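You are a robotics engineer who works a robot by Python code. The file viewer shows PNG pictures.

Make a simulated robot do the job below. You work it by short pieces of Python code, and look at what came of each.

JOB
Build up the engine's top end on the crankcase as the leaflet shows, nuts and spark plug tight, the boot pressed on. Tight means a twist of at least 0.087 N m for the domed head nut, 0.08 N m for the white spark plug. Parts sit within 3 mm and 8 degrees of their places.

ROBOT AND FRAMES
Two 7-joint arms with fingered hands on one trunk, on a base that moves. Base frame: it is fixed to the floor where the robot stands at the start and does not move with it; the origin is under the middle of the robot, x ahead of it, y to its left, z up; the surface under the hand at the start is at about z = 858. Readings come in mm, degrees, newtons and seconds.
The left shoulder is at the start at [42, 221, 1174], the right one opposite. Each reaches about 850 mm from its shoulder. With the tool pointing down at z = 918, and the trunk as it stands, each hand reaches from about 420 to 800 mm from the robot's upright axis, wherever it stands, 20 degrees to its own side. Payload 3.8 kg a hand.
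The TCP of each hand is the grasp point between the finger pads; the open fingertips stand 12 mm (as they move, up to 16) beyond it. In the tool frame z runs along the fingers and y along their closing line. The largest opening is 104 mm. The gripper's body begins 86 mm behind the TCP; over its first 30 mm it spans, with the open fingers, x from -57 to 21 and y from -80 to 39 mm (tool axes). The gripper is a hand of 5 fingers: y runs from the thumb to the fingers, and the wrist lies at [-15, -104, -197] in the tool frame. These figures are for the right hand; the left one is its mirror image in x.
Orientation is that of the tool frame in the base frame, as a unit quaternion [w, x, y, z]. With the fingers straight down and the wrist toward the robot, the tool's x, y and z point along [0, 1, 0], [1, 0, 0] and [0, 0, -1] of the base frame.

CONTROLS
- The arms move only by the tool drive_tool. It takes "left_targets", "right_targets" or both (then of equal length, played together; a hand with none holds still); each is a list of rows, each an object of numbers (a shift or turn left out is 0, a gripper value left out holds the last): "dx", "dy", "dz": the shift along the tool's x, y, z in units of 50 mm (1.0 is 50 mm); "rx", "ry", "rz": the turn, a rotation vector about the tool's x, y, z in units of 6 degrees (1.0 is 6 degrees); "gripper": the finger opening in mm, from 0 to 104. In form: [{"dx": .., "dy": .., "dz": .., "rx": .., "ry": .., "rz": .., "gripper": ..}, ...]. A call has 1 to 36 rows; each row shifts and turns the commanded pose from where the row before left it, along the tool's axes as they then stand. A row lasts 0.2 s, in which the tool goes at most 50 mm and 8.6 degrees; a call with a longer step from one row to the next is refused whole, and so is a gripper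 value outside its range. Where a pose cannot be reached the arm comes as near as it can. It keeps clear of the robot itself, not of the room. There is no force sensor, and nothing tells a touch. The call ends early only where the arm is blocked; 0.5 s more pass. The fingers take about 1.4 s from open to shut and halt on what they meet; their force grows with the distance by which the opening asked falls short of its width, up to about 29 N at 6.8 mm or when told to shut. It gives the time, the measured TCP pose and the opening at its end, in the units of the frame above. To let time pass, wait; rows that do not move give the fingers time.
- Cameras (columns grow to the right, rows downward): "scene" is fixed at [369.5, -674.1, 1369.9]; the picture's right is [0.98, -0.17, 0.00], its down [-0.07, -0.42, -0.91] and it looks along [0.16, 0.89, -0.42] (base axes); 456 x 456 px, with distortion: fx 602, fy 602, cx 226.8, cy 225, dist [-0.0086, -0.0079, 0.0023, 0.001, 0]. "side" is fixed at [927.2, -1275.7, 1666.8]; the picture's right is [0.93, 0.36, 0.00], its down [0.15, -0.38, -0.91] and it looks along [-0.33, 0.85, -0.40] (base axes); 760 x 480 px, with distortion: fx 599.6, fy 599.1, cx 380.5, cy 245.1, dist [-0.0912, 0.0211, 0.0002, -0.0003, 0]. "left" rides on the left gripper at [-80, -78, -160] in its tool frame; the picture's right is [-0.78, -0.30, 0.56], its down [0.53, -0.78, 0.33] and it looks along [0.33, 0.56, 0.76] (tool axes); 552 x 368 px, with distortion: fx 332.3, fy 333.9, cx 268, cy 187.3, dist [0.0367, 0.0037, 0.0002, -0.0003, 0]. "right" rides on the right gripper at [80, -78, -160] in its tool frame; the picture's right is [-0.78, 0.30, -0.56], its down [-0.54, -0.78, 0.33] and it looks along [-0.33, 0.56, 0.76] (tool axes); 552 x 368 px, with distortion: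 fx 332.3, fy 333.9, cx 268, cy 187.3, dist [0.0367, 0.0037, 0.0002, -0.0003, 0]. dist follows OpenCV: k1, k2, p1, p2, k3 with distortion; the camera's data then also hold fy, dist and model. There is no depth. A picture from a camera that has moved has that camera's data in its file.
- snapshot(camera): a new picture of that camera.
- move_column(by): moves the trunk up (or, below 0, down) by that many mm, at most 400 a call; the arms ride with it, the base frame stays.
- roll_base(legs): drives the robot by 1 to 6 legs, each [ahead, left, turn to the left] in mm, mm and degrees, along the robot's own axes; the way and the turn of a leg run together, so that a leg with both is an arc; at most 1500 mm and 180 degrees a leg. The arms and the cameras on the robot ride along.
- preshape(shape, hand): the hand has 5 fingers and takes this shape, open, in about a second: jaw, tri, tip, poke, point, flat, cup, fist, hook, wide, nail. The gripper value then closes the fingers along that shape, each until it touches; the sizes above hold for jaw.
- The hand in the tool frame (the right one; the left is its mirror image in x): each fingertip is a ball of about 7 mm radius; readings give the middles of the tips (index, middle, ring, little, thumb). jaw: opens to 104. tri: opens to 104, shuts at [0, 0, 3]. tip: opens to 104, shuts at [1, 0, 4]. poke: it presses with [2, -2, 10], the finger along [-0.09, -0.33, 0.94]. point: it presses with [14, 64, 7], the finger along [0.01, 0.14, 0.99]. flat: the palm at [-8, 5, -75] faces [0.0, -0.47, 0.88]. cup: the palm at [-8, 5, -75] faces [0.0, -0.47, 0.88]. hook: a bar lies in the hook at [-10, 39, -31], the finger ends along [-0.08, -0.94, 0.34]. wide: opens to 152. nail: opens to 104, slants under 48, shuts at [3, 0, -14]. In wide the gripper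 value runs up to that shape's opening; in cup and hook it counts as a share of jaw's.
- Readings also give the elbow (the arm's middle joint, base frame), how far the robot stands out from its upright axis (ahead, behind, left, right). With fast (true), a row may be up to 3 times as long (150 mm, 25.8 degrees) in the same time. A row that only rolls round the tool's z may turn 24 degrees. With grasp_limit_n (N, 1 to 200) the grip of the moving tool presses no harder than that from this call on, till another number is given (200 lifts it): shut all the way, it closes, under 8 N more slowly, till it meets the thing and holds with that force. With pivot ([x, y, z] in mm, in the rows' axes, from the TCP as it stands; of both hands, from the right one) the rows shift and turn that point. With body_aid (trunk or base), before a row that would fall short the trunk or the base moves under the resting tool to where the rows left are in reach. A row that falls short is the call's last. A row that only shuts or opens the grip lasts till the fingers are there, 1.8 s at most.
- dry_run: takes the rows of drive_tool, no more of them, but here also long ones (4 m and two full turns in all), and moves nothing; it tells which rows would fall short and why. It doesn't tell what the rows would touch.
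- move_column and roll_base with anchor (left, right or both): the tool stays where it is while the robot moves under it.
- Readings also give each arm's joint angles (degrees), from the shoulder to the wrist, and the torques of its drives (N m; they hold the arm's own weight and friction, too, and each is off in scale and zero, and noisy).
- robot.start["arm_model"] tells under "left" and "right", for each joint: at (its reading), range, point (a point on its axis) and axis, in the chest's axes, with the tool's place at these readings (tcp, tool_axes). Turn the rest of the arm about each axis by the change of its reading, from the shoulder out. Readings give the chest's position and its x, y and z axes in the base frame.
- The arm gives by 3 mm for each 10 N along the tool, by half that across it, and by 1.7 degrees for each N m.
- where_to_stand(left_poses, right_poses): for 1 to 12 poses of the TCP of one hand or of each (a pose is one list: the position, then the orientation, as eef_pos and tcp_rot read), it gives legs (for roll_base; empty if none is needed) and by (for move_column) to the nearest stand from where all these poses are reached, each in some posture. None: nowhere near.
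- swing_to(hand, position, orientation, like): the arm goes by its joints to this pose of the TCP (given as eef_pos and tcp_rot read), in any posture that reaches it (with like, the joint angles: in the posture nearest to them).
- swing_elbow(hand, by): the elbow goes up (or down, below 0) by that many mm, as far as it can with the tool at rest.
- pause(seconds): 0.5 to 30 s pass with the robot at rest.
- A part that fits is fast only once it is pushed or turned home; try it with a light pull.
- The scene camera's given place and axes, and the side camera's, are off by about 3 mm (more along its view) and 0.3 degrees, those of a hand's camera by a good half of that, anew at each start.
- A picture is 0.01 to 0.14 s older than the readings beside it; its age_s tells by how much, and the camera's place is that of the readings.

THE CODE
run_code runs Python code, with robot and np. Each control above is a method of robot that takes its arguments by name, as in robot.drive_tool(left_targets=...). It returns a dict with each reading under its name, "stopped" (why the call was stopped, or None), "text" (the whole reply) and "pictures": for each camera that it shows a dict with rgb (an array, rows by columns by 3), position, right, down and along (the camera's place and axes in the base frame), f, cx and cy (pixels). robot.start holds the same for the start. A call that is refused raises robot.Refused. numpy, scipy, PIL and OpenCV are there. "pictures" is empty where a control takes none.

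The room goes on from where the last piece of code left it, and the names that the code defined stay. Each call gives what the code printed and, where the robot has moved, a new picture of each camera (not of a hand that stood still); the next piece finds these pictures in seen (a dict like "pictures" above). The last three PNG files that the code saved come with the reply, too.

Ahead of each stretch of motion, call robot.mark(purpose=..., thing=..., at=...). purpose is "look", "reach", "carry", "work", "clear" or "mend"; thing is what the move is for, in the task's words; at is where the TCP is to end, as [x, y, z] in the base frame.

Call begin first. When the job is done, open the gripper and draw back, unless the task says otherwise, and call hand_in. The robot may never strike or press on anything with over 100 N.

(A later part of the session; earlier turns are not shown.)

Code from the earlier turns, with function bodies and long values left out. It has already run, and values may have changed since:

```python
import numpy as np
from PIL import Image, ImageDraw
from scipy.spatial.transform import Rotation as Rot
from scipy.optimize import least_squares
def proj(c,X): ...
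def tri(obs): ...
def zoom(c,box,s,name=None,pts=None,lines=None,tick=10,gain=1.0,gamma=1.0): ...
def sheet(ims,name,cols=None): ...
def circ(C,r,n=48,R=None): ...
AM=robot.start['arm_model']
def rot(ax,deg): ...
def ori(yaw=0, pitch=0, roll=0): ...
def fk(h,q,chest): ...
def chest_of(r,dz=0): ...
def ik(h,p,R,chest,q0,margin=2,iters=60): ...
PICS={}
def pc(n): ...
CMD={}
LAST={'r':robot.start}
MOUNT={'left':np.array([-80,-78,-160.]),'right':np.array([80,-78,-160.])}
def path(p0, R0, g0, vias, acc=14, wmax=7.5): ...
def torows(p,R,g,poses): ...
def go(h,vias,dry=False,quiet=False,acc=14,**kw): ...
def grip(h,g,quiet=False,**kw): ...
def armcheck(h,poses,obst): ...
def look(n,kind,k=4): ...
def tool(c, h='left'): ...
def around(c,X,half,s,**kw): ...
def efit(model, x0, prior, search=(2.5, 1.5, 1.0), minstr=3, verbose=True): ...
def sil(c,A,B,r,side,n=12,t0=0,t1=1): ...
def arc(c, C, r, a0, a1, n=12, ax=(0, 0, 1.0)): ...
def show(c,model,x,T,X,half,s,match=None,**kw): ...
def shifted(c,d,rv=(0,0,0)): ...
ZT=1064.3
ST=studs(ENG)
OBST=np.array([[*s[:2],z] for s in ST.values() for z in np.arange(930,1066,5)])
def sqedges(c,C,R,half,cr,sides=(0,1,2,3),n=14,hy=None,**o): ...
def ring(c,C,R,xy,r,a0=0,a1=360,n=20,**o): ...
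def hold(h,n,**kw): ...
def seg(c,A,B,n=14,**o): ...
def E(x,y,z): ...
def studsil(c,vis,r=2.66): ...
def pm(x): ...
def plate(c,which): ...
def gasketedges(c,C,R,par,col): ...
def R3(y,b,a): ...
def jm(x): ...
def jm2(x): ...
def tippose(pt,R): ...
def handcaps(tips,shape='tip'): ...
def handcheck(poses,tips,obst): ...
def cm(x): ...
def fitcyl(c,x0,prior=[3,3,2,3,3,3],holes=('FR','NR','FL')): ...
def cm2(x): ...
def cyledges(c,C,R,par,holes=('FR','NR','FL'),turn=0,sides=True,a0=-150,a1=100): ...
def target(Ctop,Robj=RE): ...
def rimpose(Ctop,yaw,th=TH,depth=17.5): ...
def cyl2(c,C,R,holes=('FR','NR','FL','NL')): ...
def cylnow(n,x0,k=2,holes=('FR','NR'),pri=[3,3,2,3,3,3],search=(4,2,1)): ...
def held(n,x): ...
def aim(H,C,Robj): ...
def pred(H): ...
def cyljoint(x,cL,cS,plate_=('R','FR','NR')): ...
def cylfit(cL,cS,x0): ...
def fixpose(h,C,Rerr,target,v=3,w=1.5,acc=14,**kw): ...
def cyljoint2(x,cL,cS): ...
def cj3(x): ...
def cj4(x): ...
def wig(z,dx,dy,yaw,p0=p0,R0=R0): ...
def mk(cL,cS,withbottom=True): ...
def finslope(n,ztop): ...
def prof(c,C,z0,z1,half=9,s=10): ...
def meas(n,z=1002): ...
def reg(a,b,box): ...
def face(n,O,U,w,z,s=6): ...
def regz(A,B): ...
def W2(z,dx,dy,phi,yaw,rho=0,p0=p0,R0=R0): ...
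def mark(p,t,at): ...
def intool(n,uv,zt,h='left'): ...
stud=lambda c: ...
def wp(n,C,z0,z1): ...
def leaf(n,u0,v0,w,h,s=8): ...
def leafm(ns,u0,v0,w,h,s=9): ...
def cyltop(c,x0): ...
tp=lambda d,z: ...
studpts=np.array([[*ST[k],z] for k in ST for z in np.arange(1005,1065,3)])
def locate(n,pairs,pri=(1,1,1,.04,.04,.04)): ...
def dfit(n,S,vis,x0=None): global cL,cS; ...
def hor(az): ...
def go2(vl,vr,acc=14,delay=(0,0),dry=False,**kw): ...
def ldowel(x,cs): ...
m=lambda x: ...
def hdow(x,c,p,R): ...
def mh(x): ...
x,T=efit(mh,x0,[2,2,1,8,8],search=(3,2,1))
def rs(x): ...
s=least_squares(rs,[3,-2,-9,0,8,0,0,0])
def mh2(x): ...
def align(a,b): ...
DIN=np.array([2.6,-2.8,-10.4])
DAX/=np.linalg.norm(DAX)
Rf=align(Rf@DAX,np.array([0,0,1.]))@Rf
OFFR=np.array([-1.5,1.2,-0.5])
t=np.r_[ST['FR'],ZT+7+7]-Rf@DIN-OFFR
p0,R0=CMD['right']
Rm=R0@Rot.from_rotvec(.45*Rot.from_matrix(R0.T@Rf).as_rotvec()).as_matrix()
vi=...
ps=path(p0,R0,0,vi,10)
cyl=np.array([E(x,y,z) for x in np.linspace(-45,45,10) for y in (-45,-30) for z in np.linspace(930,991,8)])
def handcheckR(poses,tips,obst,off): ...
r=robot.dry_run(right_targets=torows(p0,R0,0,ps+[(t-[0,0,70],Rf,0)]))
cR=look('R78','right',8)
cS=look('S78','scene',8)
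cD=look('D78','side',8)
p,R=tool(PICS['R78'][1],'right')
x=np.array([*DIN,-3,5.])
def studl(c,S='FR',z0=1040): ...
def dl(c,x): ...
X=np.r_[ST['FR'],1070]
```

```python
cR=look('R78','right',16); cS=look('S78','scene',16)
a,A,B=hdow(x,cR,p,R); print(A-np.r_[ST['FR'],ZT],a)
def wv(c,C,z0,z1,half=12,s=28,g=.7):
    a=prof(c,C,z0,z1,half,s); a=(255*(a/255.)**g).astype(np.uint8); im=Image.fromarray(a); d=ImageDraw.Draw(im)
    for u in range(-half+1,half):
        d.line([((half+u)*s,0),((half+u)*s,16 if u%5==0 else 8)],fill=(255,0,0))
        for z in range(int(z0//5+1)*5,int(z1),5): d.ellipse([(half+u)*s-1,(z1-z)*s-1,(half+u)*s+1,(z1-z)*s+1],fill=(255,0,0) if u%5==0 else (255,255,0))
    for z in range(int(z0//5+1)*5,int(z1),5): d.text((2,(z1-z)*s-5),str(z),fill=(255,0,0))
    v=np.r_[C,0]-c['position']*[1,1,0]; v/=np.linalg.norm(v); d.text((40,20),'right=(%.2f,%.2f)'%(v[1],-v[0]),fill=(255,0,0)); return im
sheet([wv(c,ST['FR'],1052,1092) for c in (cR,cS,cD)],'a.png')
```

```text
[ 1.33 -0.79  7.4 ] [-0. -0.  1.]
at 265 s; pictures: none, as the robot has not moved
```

View /workdir/runs/start0/a.png

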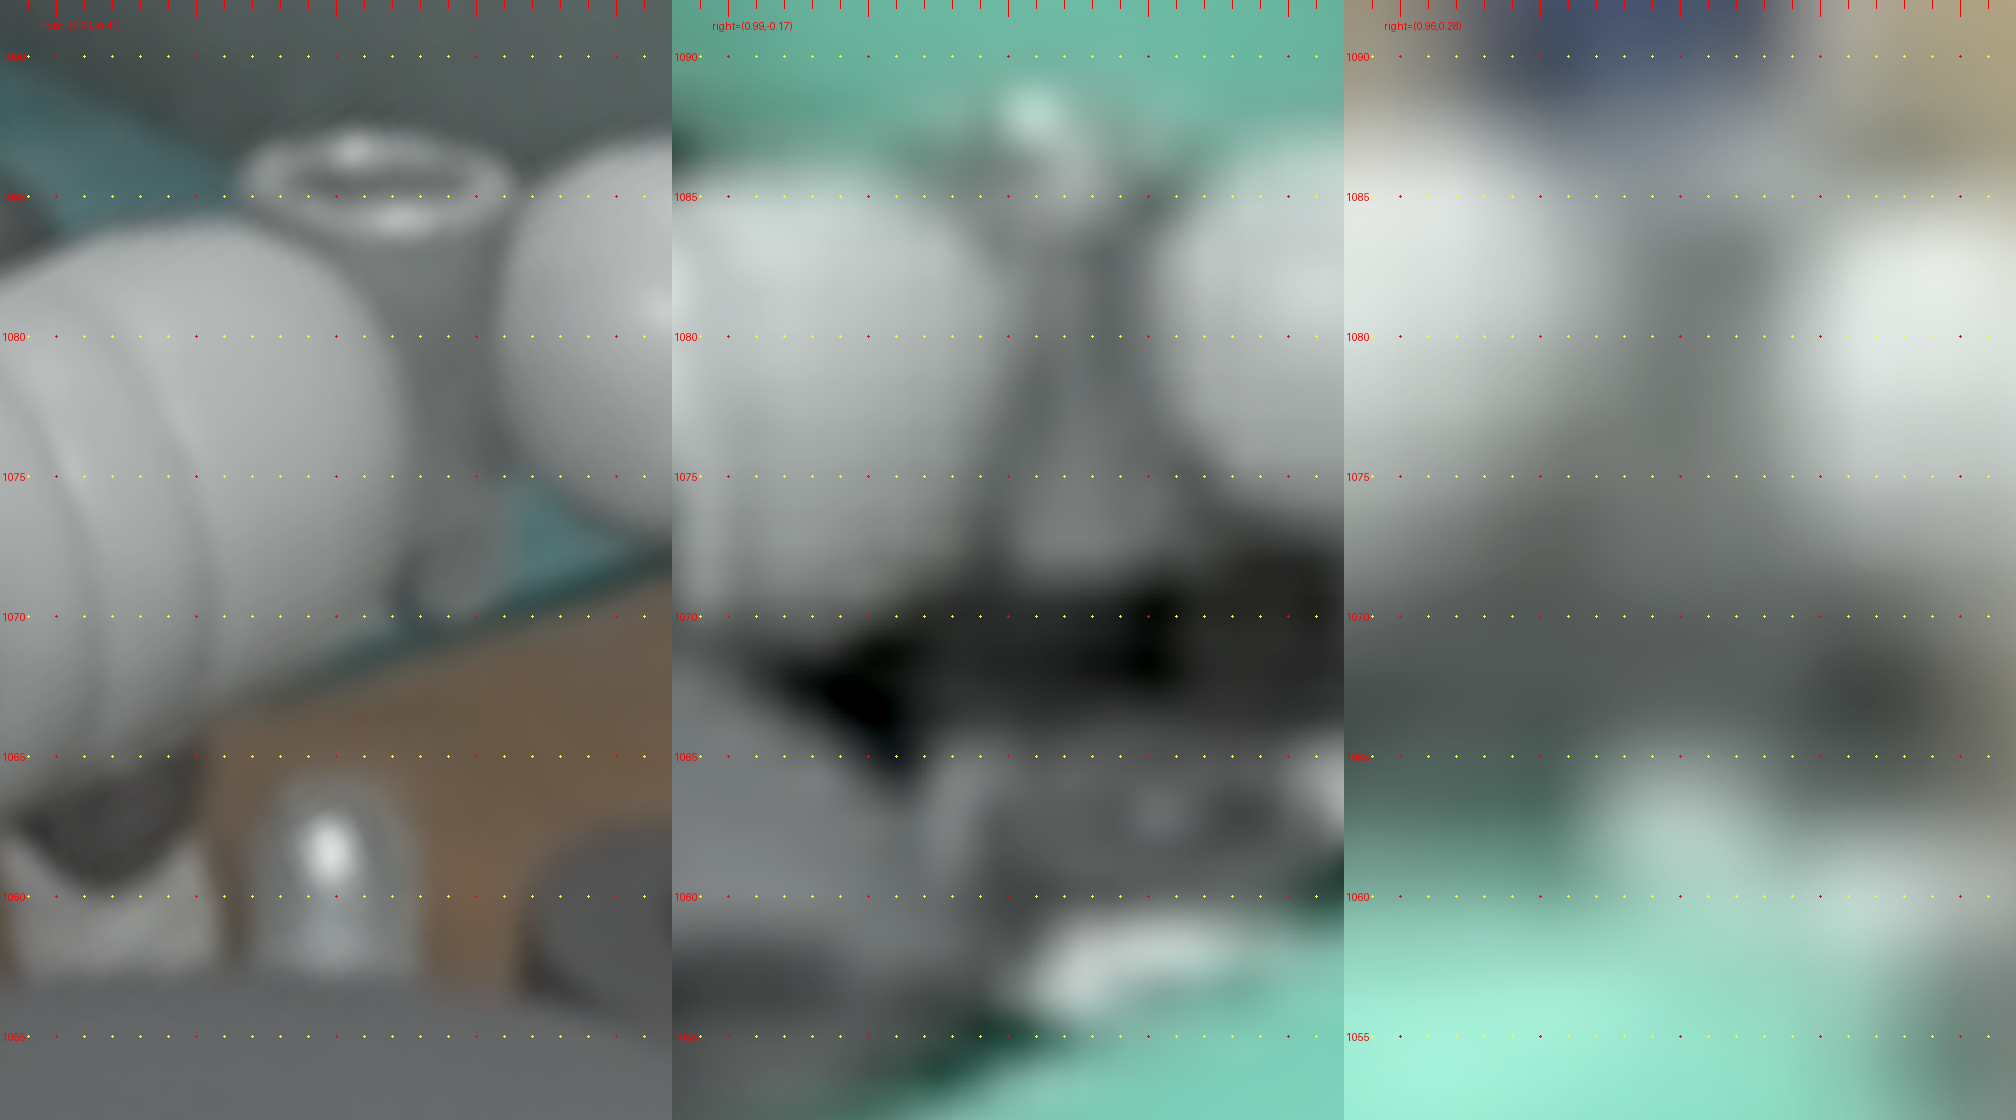

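```python
p0,R0=CMD['right']; Cc=p0+R0@DIN; Q=rot([0.98,-0.2,0],4.5)
print(Q@[0,0,1])
def pv(d,Q=Q): return Cc+np.array(d)+Q@(p0-Cc)
go('right',[dict(p=pv([-1.2,0.8,-4]),R=Q@R0,v=3,w=2,b=1),dict(p=pv([-1.2,0.8,-14]),v=2)])
cR=look('R79','right',8); cS=look('S79','scene',8); p,R=tool(PICS['R79'][1],'right'); print(p)
x=np.array([*DIN,-3,9.5]); X=np.r_[ST['FR'],1062]
sheet([around(c,X,h,450/h,gamma=.6,lines=dl(c,x)+studl(c)) for c,h in ((cR,40),(cS,20))],'a.png')
```

```text
[-0.02 -0.08  1.  ]
right t 269.1 cmd [ 513.6   165.93 1063.87] read-cmd [-1.2   1.37 -0.77] rot [0.15 0.28 0.04] ypr [ 0.36  2.21 99.7 ] w 5.1 stop None
   q [35.6, 12.8, -46.5, 101.1, -145.7, 14.1, -85.4] tq [10.09, -4.24, 2.47, 5.64, 0.12, -1.29, -0.19] chest [5.0, -0.2, 1175.8]
   tips [[3.7, 7.9, -13.0], [-8.3, -3.2, -56.7], [-25.3, -4.8, -64.4], [-37.1, -6.1, -68.9], [3.2, -12.2, -16.8]]
[ 513.95  165.85 1063.23]
at 272 s; pictures: scene, right, side, a.png
```

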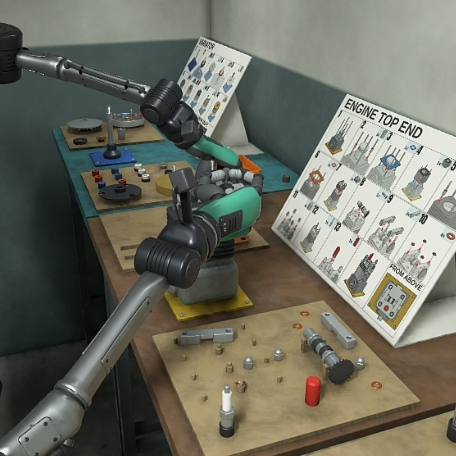

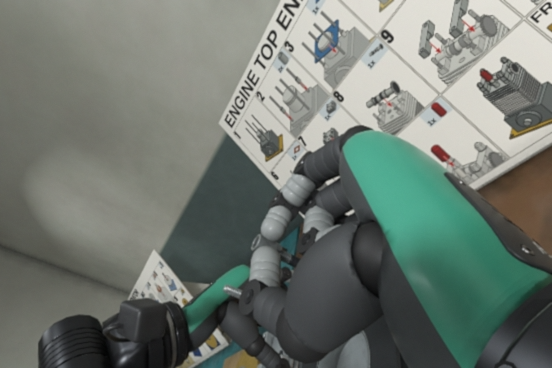

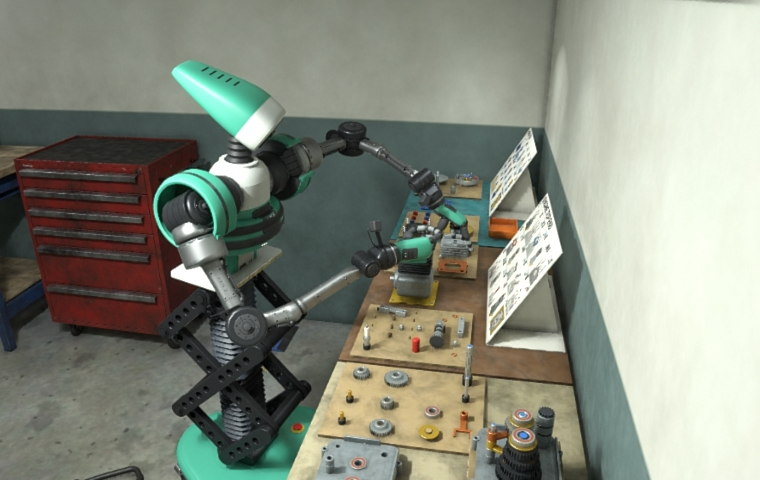

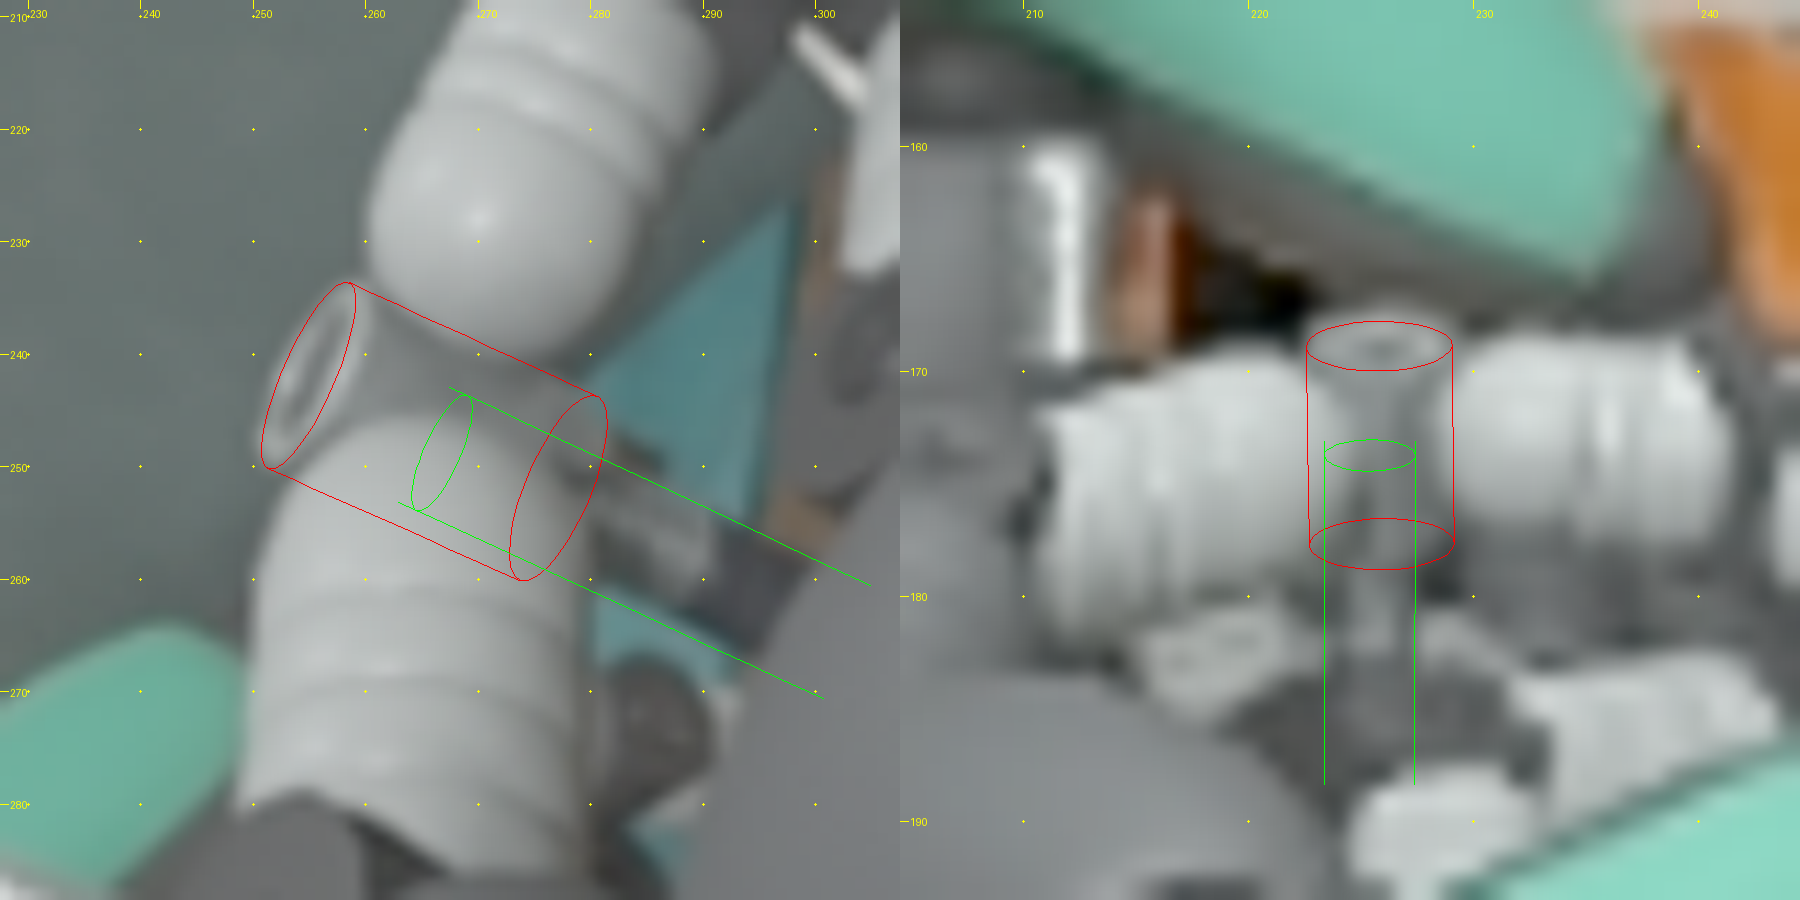

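```python
p0,R0=CMD['right']
vi=[dict(p=p0+[-0.2,0,-40],v=9,b=3),dict(p=p0+[-1.0,-0.5,-53],v=5)]
ps=path(p0,R0,0,vi); cyl=np.array([E(x,y,z) for x in np.linspace(-42,42,22) for y in (-45,-40,-35,-30) for z in np.linspace(951,991,9) if np.hypot(x-31,y+31)>0])
st3=np.array([[*ST[k],z] for k in ('NR','FL','NL') for z in np.arange(991,1065,3)])
print(handcheckR(ps,LAST['r']['right_fingertips'],np.r_[st3,cyl],[-.8,1,-.3]))
go('right',vi)
mark('clear','dowel',CMD['right'][0])
grip('right',18)
cR=look('R80','right',8); cS=look('S80','scene',8); cD=look('D80','side',8); p,R=tool(PICS['R80'][1],'right'); print(p)
X=np.r_[ST['FR'],1000]
sheet([around(c,X,h,330/h,gamma=.6,lines=[proj(c,circ([*ST['FR'],z],4.9)) for z in (991,1000.3,1005)]) for c,h in ((cR,45),(cS,20),(cD,14))],'a.png')
```

```text
(np.float64(-4.8), 3, 9, array([524., 144., 981.]))
right t 275.9 cmd [ 512.6   165.43 1010.87] read-cmd [ 0.2   1.67 -0.87] rot [0.15 0.28 0.04] ypr [ 0.36  2.21 99.7 ] w 5.0 stop None
   q [34.5, 14.9, -51.3, 95.0, -139.9, 4.5, -91.2] tq [10.82, -4.48, 2.69, 5.91, 0.09, -1.23, -0.09] chest [3.1, 2.3, 1177.9]
   tips [[3.7, 7.9, -13.0], [-8.3, -3.2, -56.7], [-25.3, -4.8, -64.4], [-37.1, -6.1, -68.9], [2.7, -13.0, -14.6]]
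right t 277.6 cmd [ 512.6   165.43 1010.87] read-cmd [ 0.5   0.07 -2.57] rot [0.15 0.28 0.04] ypr [ 0.36  2.21 99.7 ] w 19.1 stop None
   q [34.5, 15.1, -51.4, 95.1, -139.9, 4.5, -91.2] tq [10.04, -4.17, 1.97, 5.81, 0.02, -0.9, -0.15] chest [3.0, 2.1, 1177.9]
   tips [[3.2, 15.7, -13.7], [-7.9, -3.8, -47.9], [-25.0, -6.9, -55.1], [-36.4, -7.3, -61.7], [3.4, -17.2, -14.6]]
[ 513.02  164.03 1009.1 ]
at 281 s; pictures: scene, right, side, a.png
```

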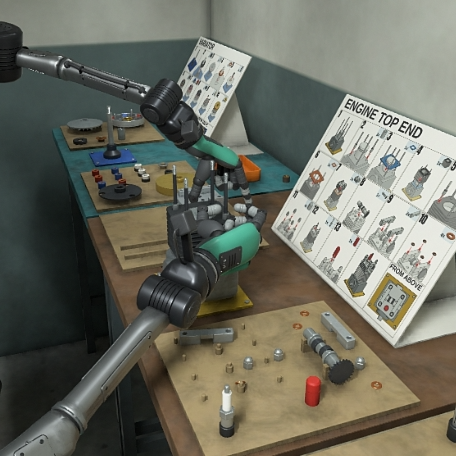

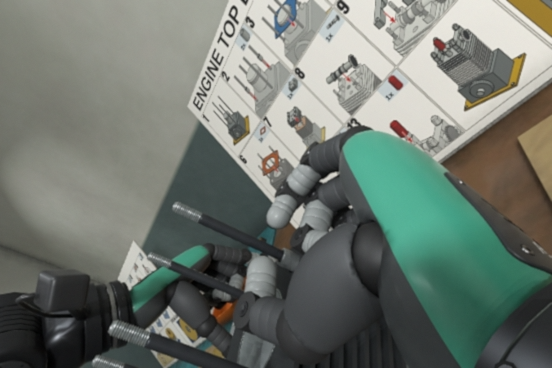

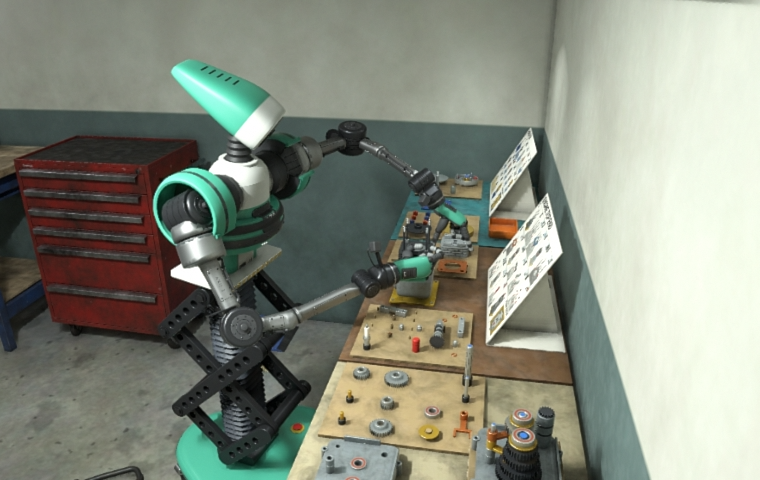

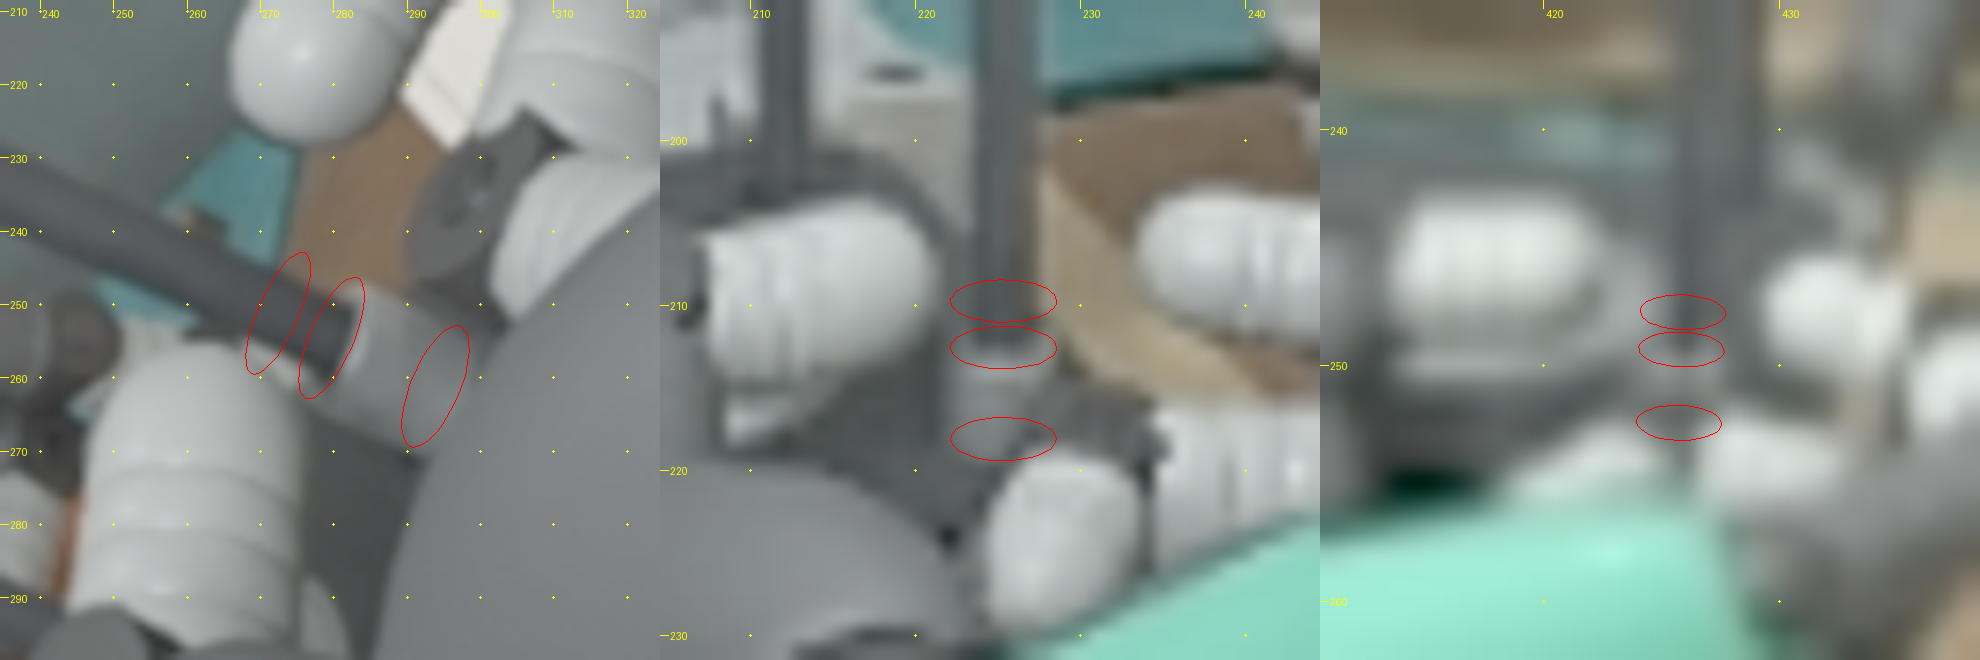

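```python
sheet([zoom(pc('L66'),(220,0,440,110),5,gamma=.8),zoom(pc('R67'),(0,125,160,225),5.5,gamma=.8),zoom(pc('S65'),(285,300,385,400),5.5,gamma=.8),zoom(pc('L72'),(360,20,552,200),3.1,gamma=.8)],'a.png',2)
```

```text
at 281 s; pictures: none, as the robot has not moved
```

View /workdir/runs/start0/a.png

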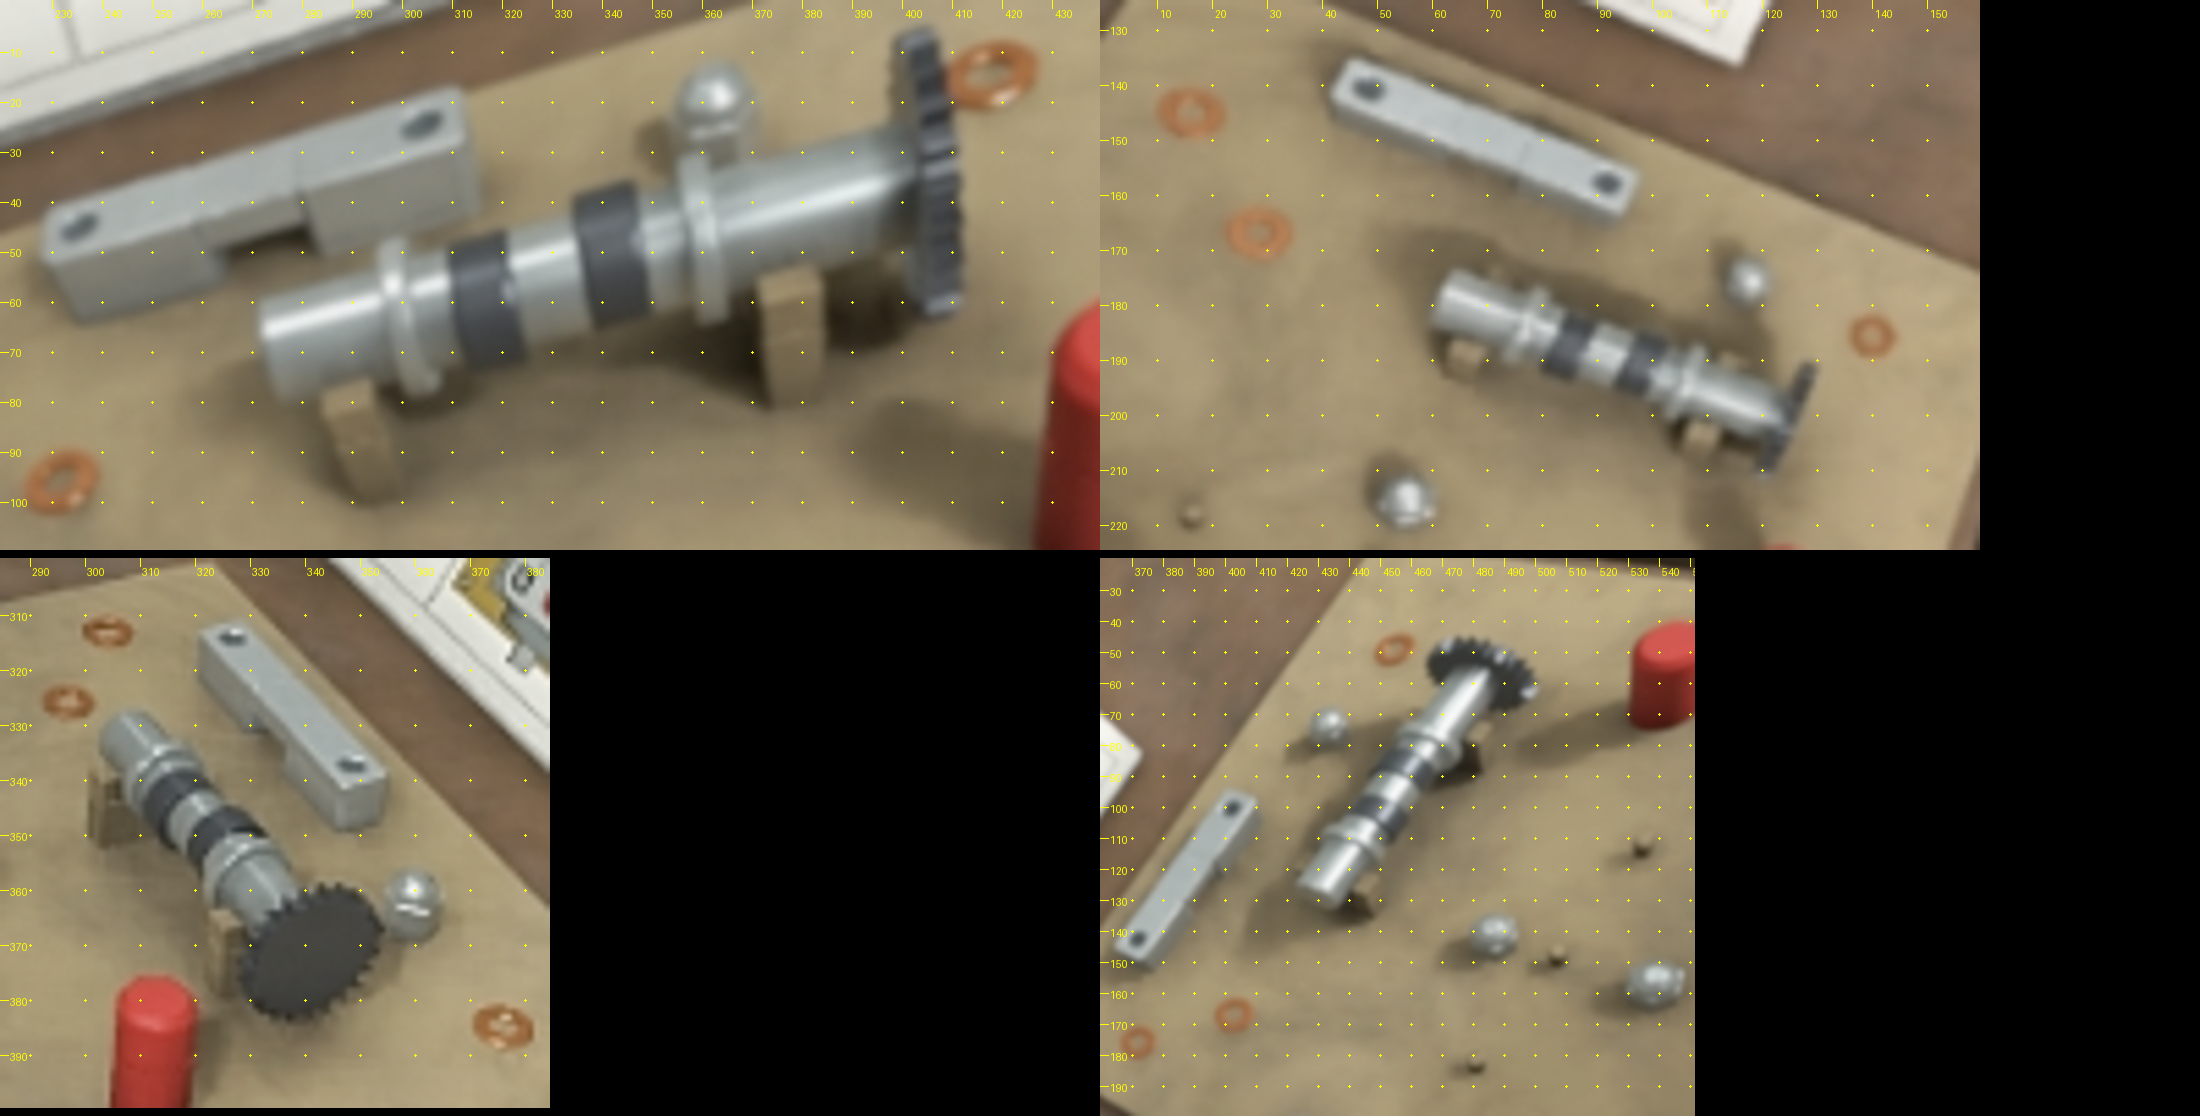

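```python
cs=[pc(n) for n in ('L66','R67','S65','L72')]
P1,e=tri([(cs[0],(301,63)),(cs[1],(78,184)),(cs[2],(313.5,340.5)),(cs[3],(441,112))]); print('collar L',P1,e)
P2,e=tri([(cs[0],(360.5,47)),(cs[1],(106,194.5)),(cs[2],(328,356)),(cs[3],(465.5,79))]); print('collar R',P2,e)
P3,e=tri([(cs[0],(405,34)),(cs[1],(124.5,200.5)),(cs[2],(340.5,371)),(cs[3],(482.5,57))]); print('sprocket',P3,e)
def camaxis(x): return np.array([np.cos(np.radians(x[3]))*np.cos(np.radians(x[4])),np.sin(np.radians(x[3]))*np.cos(np.radians(x[4])),np.sin(np.radians(x[4]))])
def cammodel(x,cs,par=None):
    par=x[5:] if par is None else par
    a=camaxis(x); C=x[:3]; r,rc,yc,ye,ys,rs=par; out=[]
    for c in cs:
        for y0,y1 in ((yc+4,ye-2),(-yc-12,-ys+8),(-3,3)):
            out+=[(c,sil(c,C+a*y0,C+a*y1,r,s,6)) for s in (1,-1)]
        out+=[(c,arc(c,C+a*ye,r,-70,70,8,a)),(c,arc(c,C+a*yc,rc,-80,80,10,a)),(c,arc(c,C-a*yc,rc,-80,80,10,a))]
    out+=[(cs[2],arc(cs[2],C-a*ys,rs,0,360,40,a))] if len(cs)>2 else []
    return out
m=lambda x:cammodel(x,cs); C0=(P1+P2)/2
x,T=efit(m,[*C0,101,0,7.5,10,23,42,56,18],[2,2,2,2,1,1,1,2,3,3,2],search=(3,2,1)); CAM0=x.copy()
sheet([show(c,m,x,T,x[:3]-camaxis(x)*8,h,400/h,gamma=.8,tick=0) for c,h in zip(cs,(80,45,40,55))],'a.png',2)
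```

```text
collar L [603.78 -23.42 880.3 ] [ 0.95 -0.71 -1.8   1.02  0.64 -0.25 -0.22  0.62]
collar R [610.23 -64.74 882.01] [-0.2  -1.24 -1.17  1.1   0.41  1.23  0.26  0.7 ]
sprocket [616.9  -93.1  880.72] [ 0.2  -0.34 -0.76  1.3   0.03  0.2  -0.65  0.02]
fit [608.49 -43.53 878.95 101.71   0.61   7.93  11.53  22.73  41.9   48.76  18.57] sd [0.11 0.07 0.13 0.16 0.17 0.05 0.17 0.06 0.11 0.28 0.12] rms 0.33
at 281 s; pictures: a.png
```

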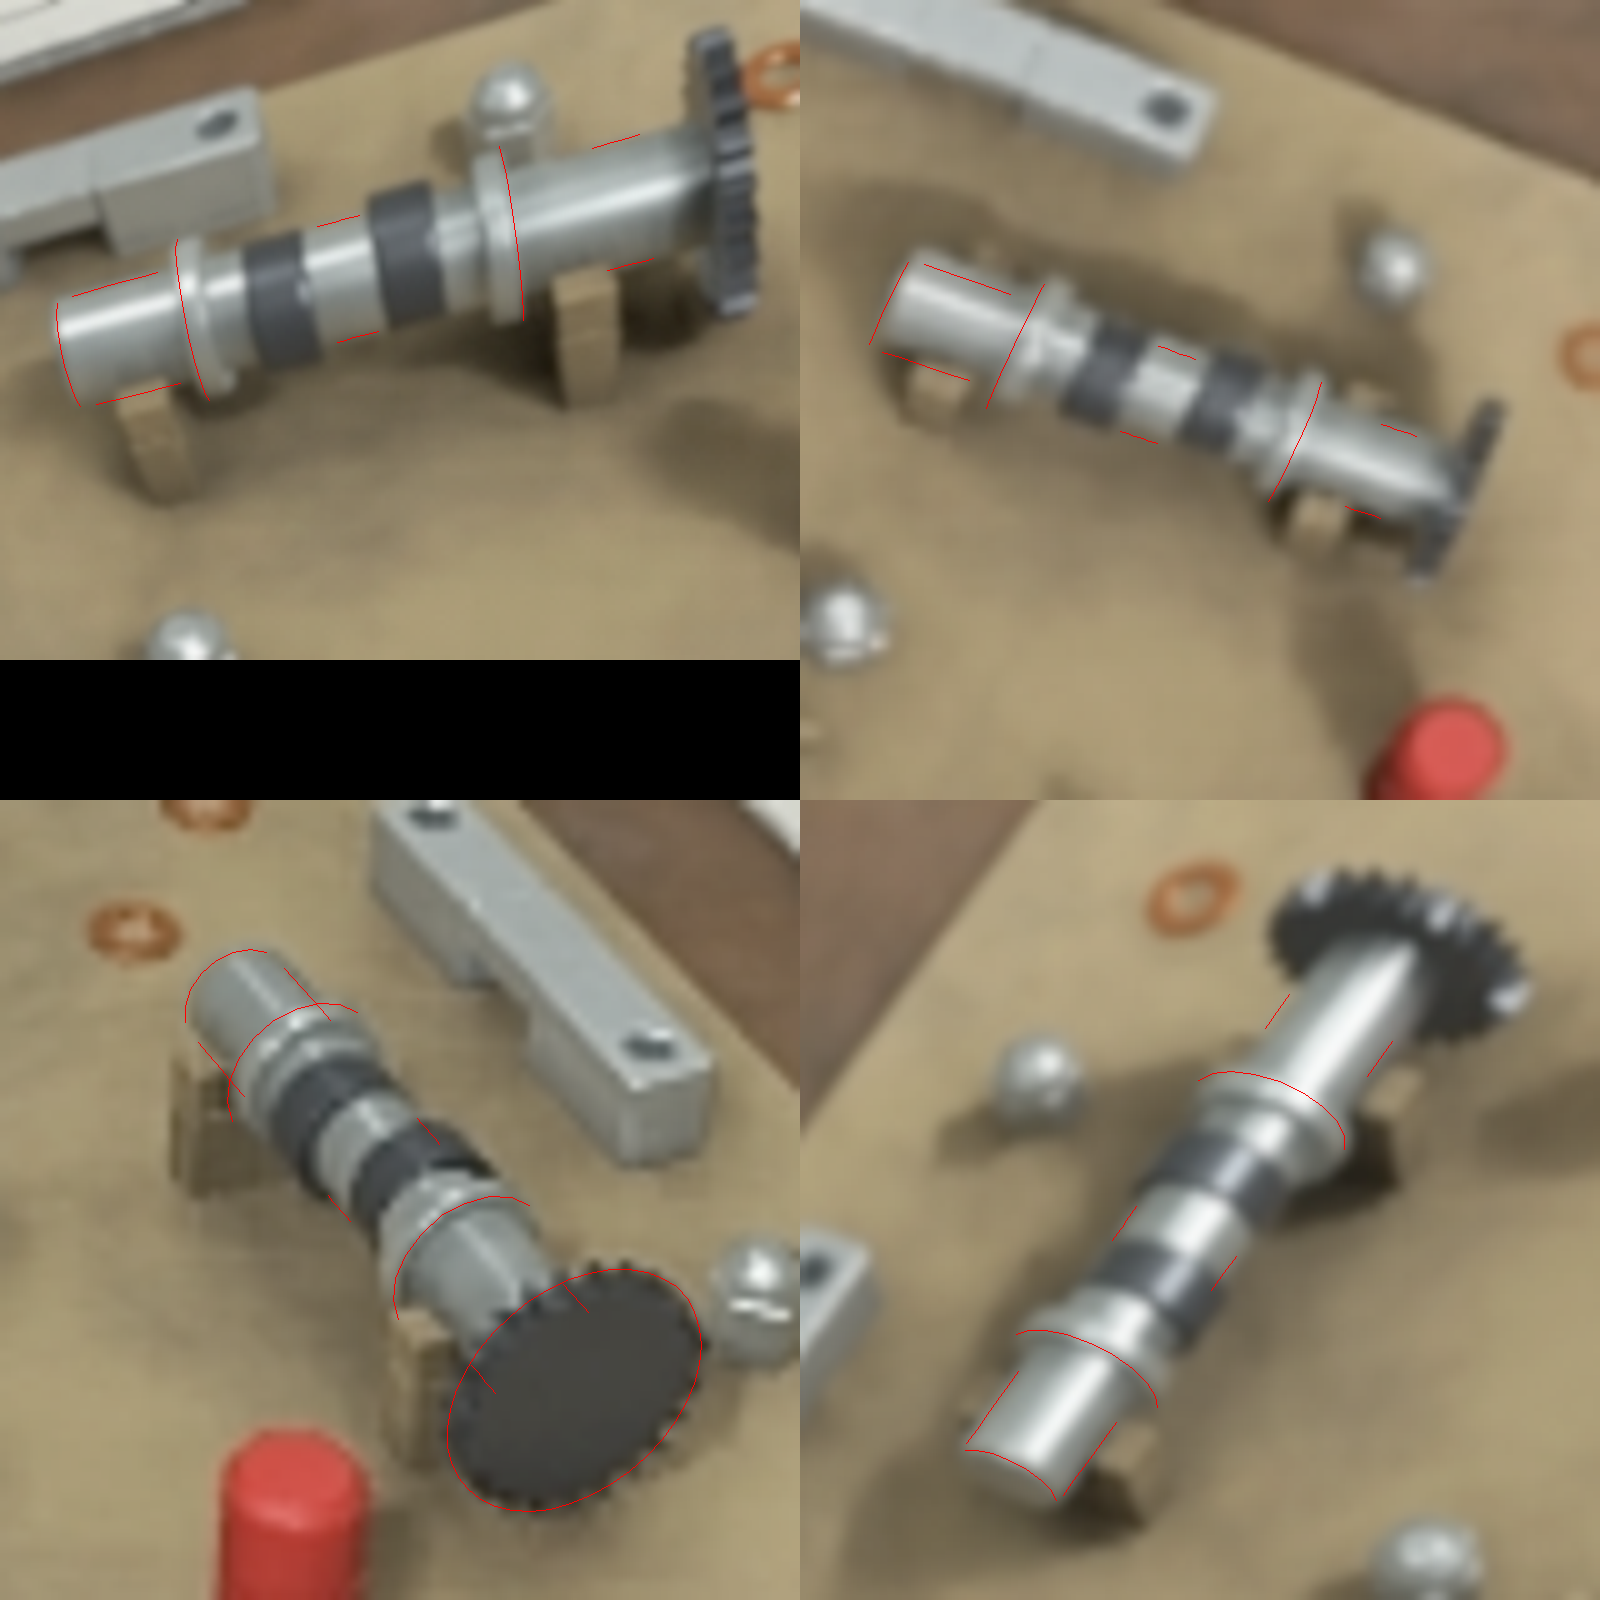

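```python
def endq(h,poses):
    q=np.array(LAST['r'][h+'_joint angles']); ch=chest_of(LAST['r']); Q=[]
    for p,R,g in poses: q,e=ik(h,p,R,ch,q,1); Q.append(q.copy())
    return np.array(Q),fk(h,q,ch),e
def sight(h,poses,pts,cam=None):
    cam=pc('S80')['position'] if cam is None else cam
    Q,(T,TR,J,_),e=endq(h,poses); p,R,_=poses[-1]; sx=-1 if h=='left' else 1
    caps={'elbow':(J[3],J[3],62),'fore':(J[3],J[5],30),'wrist':(J[5],J[5],48),'hand':(J[5],p+R@[-15*sx,10,-80],42),'cam':(p+R@MOUNT[h],p+R@MOUNT[h],25)}
    out=[]
    for X in pts:
        L=cam+np.linspace(0,1,120)[:,None]*(X-cam); out.append(min((np.linalg.norm((a+np.linspace(0,1,25)[:,None]*(b-a))[:,None]-L[None],axis=2).min()-r,k) for k,(a,b,r) in caps.items()))
    return [(round(a),b) for a,b in out],Q[-1].round(),round(e,1)
p0,R0=CMD['right']; CAMC=CAM0[:3]
pts=[E(x,-45,z) for z in (991,1064,1130) for x in (-45,45)]
for tp_ in ([608,-48,915],[608,-48,960],[620,-110,930],[608,-48,1200]):
    vi=[dict(p=p0+[0,-50,0],v=25,b=25),dict(p=[560,30,1020],R=Rm,b=40),dict(p=np.array(tp_)+[0,0,50],R=ori(11.7),b=30),dict(p=tp_)]
    print(tp_,sight('right',path(p0,R0,18,vi),pts))
print(LAST['r']['right_elbow'])
```

```text
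[608, -48, 915] ([(29, 'fore'), (-18, 'wrist'), (-9, 'fore'), (-15, 'fore'), (-17, 'fore'), (19, 'fore')], array([ 128.,   10., -146.,   88.,  -93.,   26., -109.]), np.float64(0.2))
[608, -48, 960] ([(60, 'fore'), (14, 'wrist'), (20, 'fore'), (-21, 'wrist'), (-16, 'fore'), (-10, 'fore')], array([ 134.,   11., -146.,   89.,  -83.,   28., -117.]), np.float64(0.0))
[620, -110, 930] ([(18, 'fore'), (-7, 'fore'), (-17, 'fore'), (-16, 'fore'), (-12, 'fore'), (16, 'fore')], array([ 129.,   20., -146.,   88.,  -90.,   26., -121.]), np.float64(0.2))
[608, -48, 1200] ([(105, 'wrist'), (85, 'wrist'), (71, 'wrist'), (47, 'wrist'), (41, 'fore'), (11, 'wrist')], array([ 151.,   27., -146.,   98., -163.,   -1.,  -43.]), np.float64(133.8))
[193.9, -275.4, 930.3]
at 281 s; pictures: none, as the robot has not moved
```

```python
for tp_,yw in (([400,-180,1010],20),([420,-120,1000],25),([380,-150,1020],20),([440,-80,990],25)):
    Rq=ori(yw); Rm2=R0@Rot.from_rotvec(.3*Rot.from_matrix(R0.T@Rq).as_rotvec()).as_matrix()
    vi=[dict(p=p0+[0,-45,4],v=25,b=20),dict(p=[495,60,1040],R=Rm2,b=40),dict(p=tp_,R=Rq)]
    ps=path(p0,R0,18,vi); print(tp_,len(ps),sight('right',ps,pts)); print(robot.dry_run(right_targets=torows(p0,R0,18,ps))['text'][:150])
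print(endq('right',ps)[0].round())
```

```text
[400, -180, 1010] 18 ([(-8, 'hand'), (30, 'hand'), (22, 'hand'), (61, 'hand'), (50, 'hand'), (88, 'hand')], array([  79.,   79.,  -65.,  141., -111.,   70., -136.]), np.float64(0.1))
every row is in reach
right fingertips at the last pose, as now bent (base frame): [[415.0, -171.0, 1024.0], [399.0, -188.0, 1057.0], [402.0, -205.0, 
[420, -120, 1000] 18 ([(-31, 'hand'), (12, 'hand'), (2, 'hand'), (45, 'hand'), (32, 'hand'), (75, 'hand')], array([  87.,   65.,  -76.,  135., -115.,   71., -133.]), np.float64(0.1))
every row is in reach
right fingertips at the last pose, as now bent (base frame): [[434.0, -109.0, 1014.0], [419.0, -128.0, 1047.0], [424.0, -145.0, 
[380, -150, 1020] 18 ([(-10, 'hand'), (38, 'hand'), (22, 'hand'), (64, 'hand'), (50, 'hand'), (92, 'hand')], array([  87.,   74.,  -70.,  143., -110.,   75., -129.]), np.float64(4.1))
every row is in reach
right fingertips at the last pose, as now bent (base frame): [[395.0, -141.0, 1034.0], [379.0, -159.0, 1067.0], [382.0, -176.0, 
[440, -80, 990] 18 ([(-34, 'hand'), (-3, 'hand'), (-13, 'hand'), (33, 'hand'), (19, 'hand'), (64, 'hand')], array([  89.,   55.,  -79.,  129., -119.,   72., -128.]), np.float64(0.1))
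every row is in reach
right fingertips at the last pose, as now bent (base frame): [[454.0, -69.0, 1004.0], [439.0, -88.0, 1037.0], [444.0, -105.0, 10
[[  35.   18.  -51.   97. -139.    4.  -90.]
 [  36.   23.  -52.   99. -137.    3.  -89.]
 [  37.   27.  -53.  102. -136.    5.  -88.]
 [  42.   33.  -55.  106. -134.   10.  -88.]
 [  48.   38.  -58.  110. -131.   14.  -89.]
 [  55.   43.  -62.  113. -127.   18.  -92.]
 [  61.   47.  -65.  115. -122.   22.  -96.]
 [  66.   50.  -68.  116. -117.   26. -101.]
 [  70.   52.  -70.  118. -114.   31. -106.]
 [  73.   54.  -71.  119. -113.   36. -110.]
 [  76.   55.  -72.  121. -112.   41. -114.]
 [  79.   56.  -73.  122. -112.   47. -117.]
 [  81.   56.  -74.  124. -113.   52. -119.]
 [  83.   56.  -75.  125. -114.   58. -122.]
 [  85.   56.  -76.  127. -115.   63. -124.]
 [  87.   56.  -78.  128. -117.   68. -126.]
 [  88.   55.  -79.  129. -119.   71. -128.]
 [  89.   55.  -79.  129. -119.   72. -128.]]
at 284 s; pictures: scene, side
```

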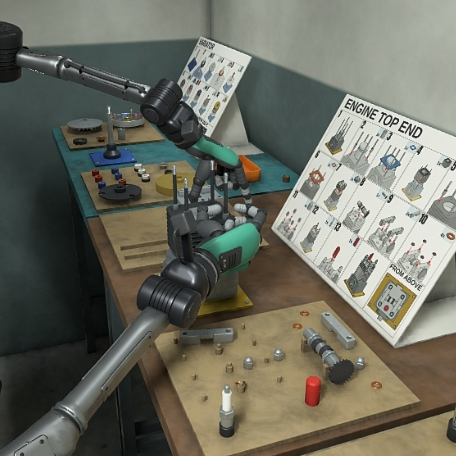

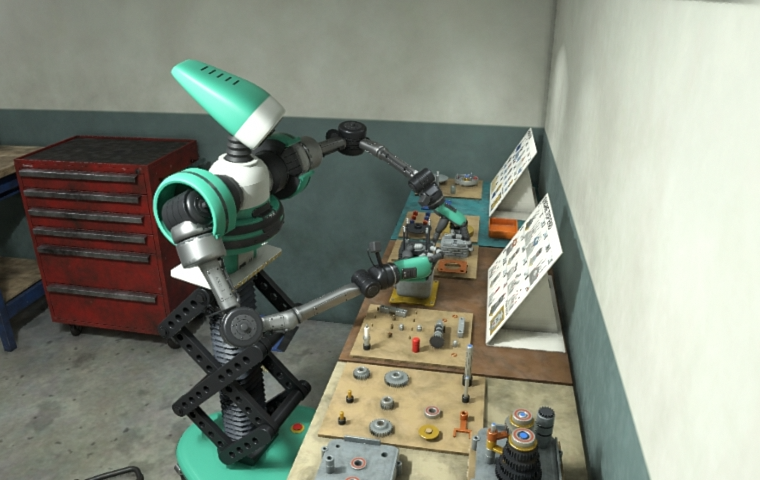

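```python
ORG=[1,0,-1]
def omodel(x,c,full=True):
    C=x[:3]; R=R3(*x[3:6]); h=31.06; o=dict(chan=ORG)
    return sqedges(c,C,R,x[6],10,(0,3),**o)+[ring(c,C,R,(0,0),x[7],n=50,**o),ring(c,C,R,(h,-h),x[8],**o),ring(c,C,R,(-h,-h),x[9],**o),ring(c,C,R,(h,h),x[9],**o)]
cL=pc('L73'); m=lambda x:omodel(x,cL)
x,T=efit(m,[537.2,354.7,867.8,10.8,0,0,43.3,24.7,4.9,3.3],[3,3,.1,2,.05,.05,.5,.5,.3,.3],search=(4,2,1)); OP=x.copy()
p,R=tool(PICS['L73'][1]); print(p,p-CMD['left'][0],R.T@(x[:3]-p))
Rq=ori(20); p0,R0=CMD['right']; Rm2=R0@Rot.from_rotvec(.3*Rot.from_matrix(R0.T@Rq).as_rotvec()).as_matrix()
vr=[dict(p=p0+[0,-45,4],v=20,b=20),dict(p=[495,60,1040],R=Rm2,b=40),dict(p=[405,-195,995],R=Rq)]
OFF=p-CMD['left'][0]; Rg=ori(x[3],0.8); g=np.r_[x[:2],870.4]-Rg@[-0.6,-0.3,0]-OFF*[1,1,0]-[0,0,0.6]
vl=[dict(p=g+[0,0,22],R=Rg,v=15,b=4),dict(p=g+[0,0,1.0],v=7)]
P=go2(vl,vr,dry=True,delay=(8,0)); print(g)
armcheck('right',P['right'],np.r_[OBST,studpts,cyl]); armcheck('left',P['left'],np.r_[OBST,studpts,cyl])
```

```text
fit [537.92 355.64 866.98  10.77   0.08  -0.    43.19  25.15   5.03   3.29] sd [0.09 0.12 0.31 0.06 0.11 0.05 0.07 0.05 0.06 0.05] rms 0.18
[534.53 355.34 931.24] [-2.47  1.34  1.24] [-0.67  4.35 64.2 ]
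18 every row is in reach
left fingertips at the last pose, as now bent (base frame): [[597.0, 368.0, 869.0], [535.0, 365.0, 918.0], [528.0, 380.0, 926.0], [525.0, 391.0, 933.0], [483.0, 346.0, 869.0]]
right fingertips at the last pose, as now bent (base frame): [[420.0, -186.0, 1008.0], [404.0, -204.0, 1041.0], [407.0, -221.0, 1049.0], [410.0, -232.0, 1056.0], [388.0, -198.0, 1009.0]]
[540.57 354.95 869.8 ]
{'fore': 126, 'wrist': 69, 'cam': 133, 'upper': 424} q [  77.   82.  -66.  140. -112.   66. -139.] e 0.1
{'fore': 100, 'wrist': 101, 'cam': 20, 'upper': 327} q [ 112.   71. -126.  105.   53.  -45.   65.] e 0.1
at 286 s; pictures: scene, side
```

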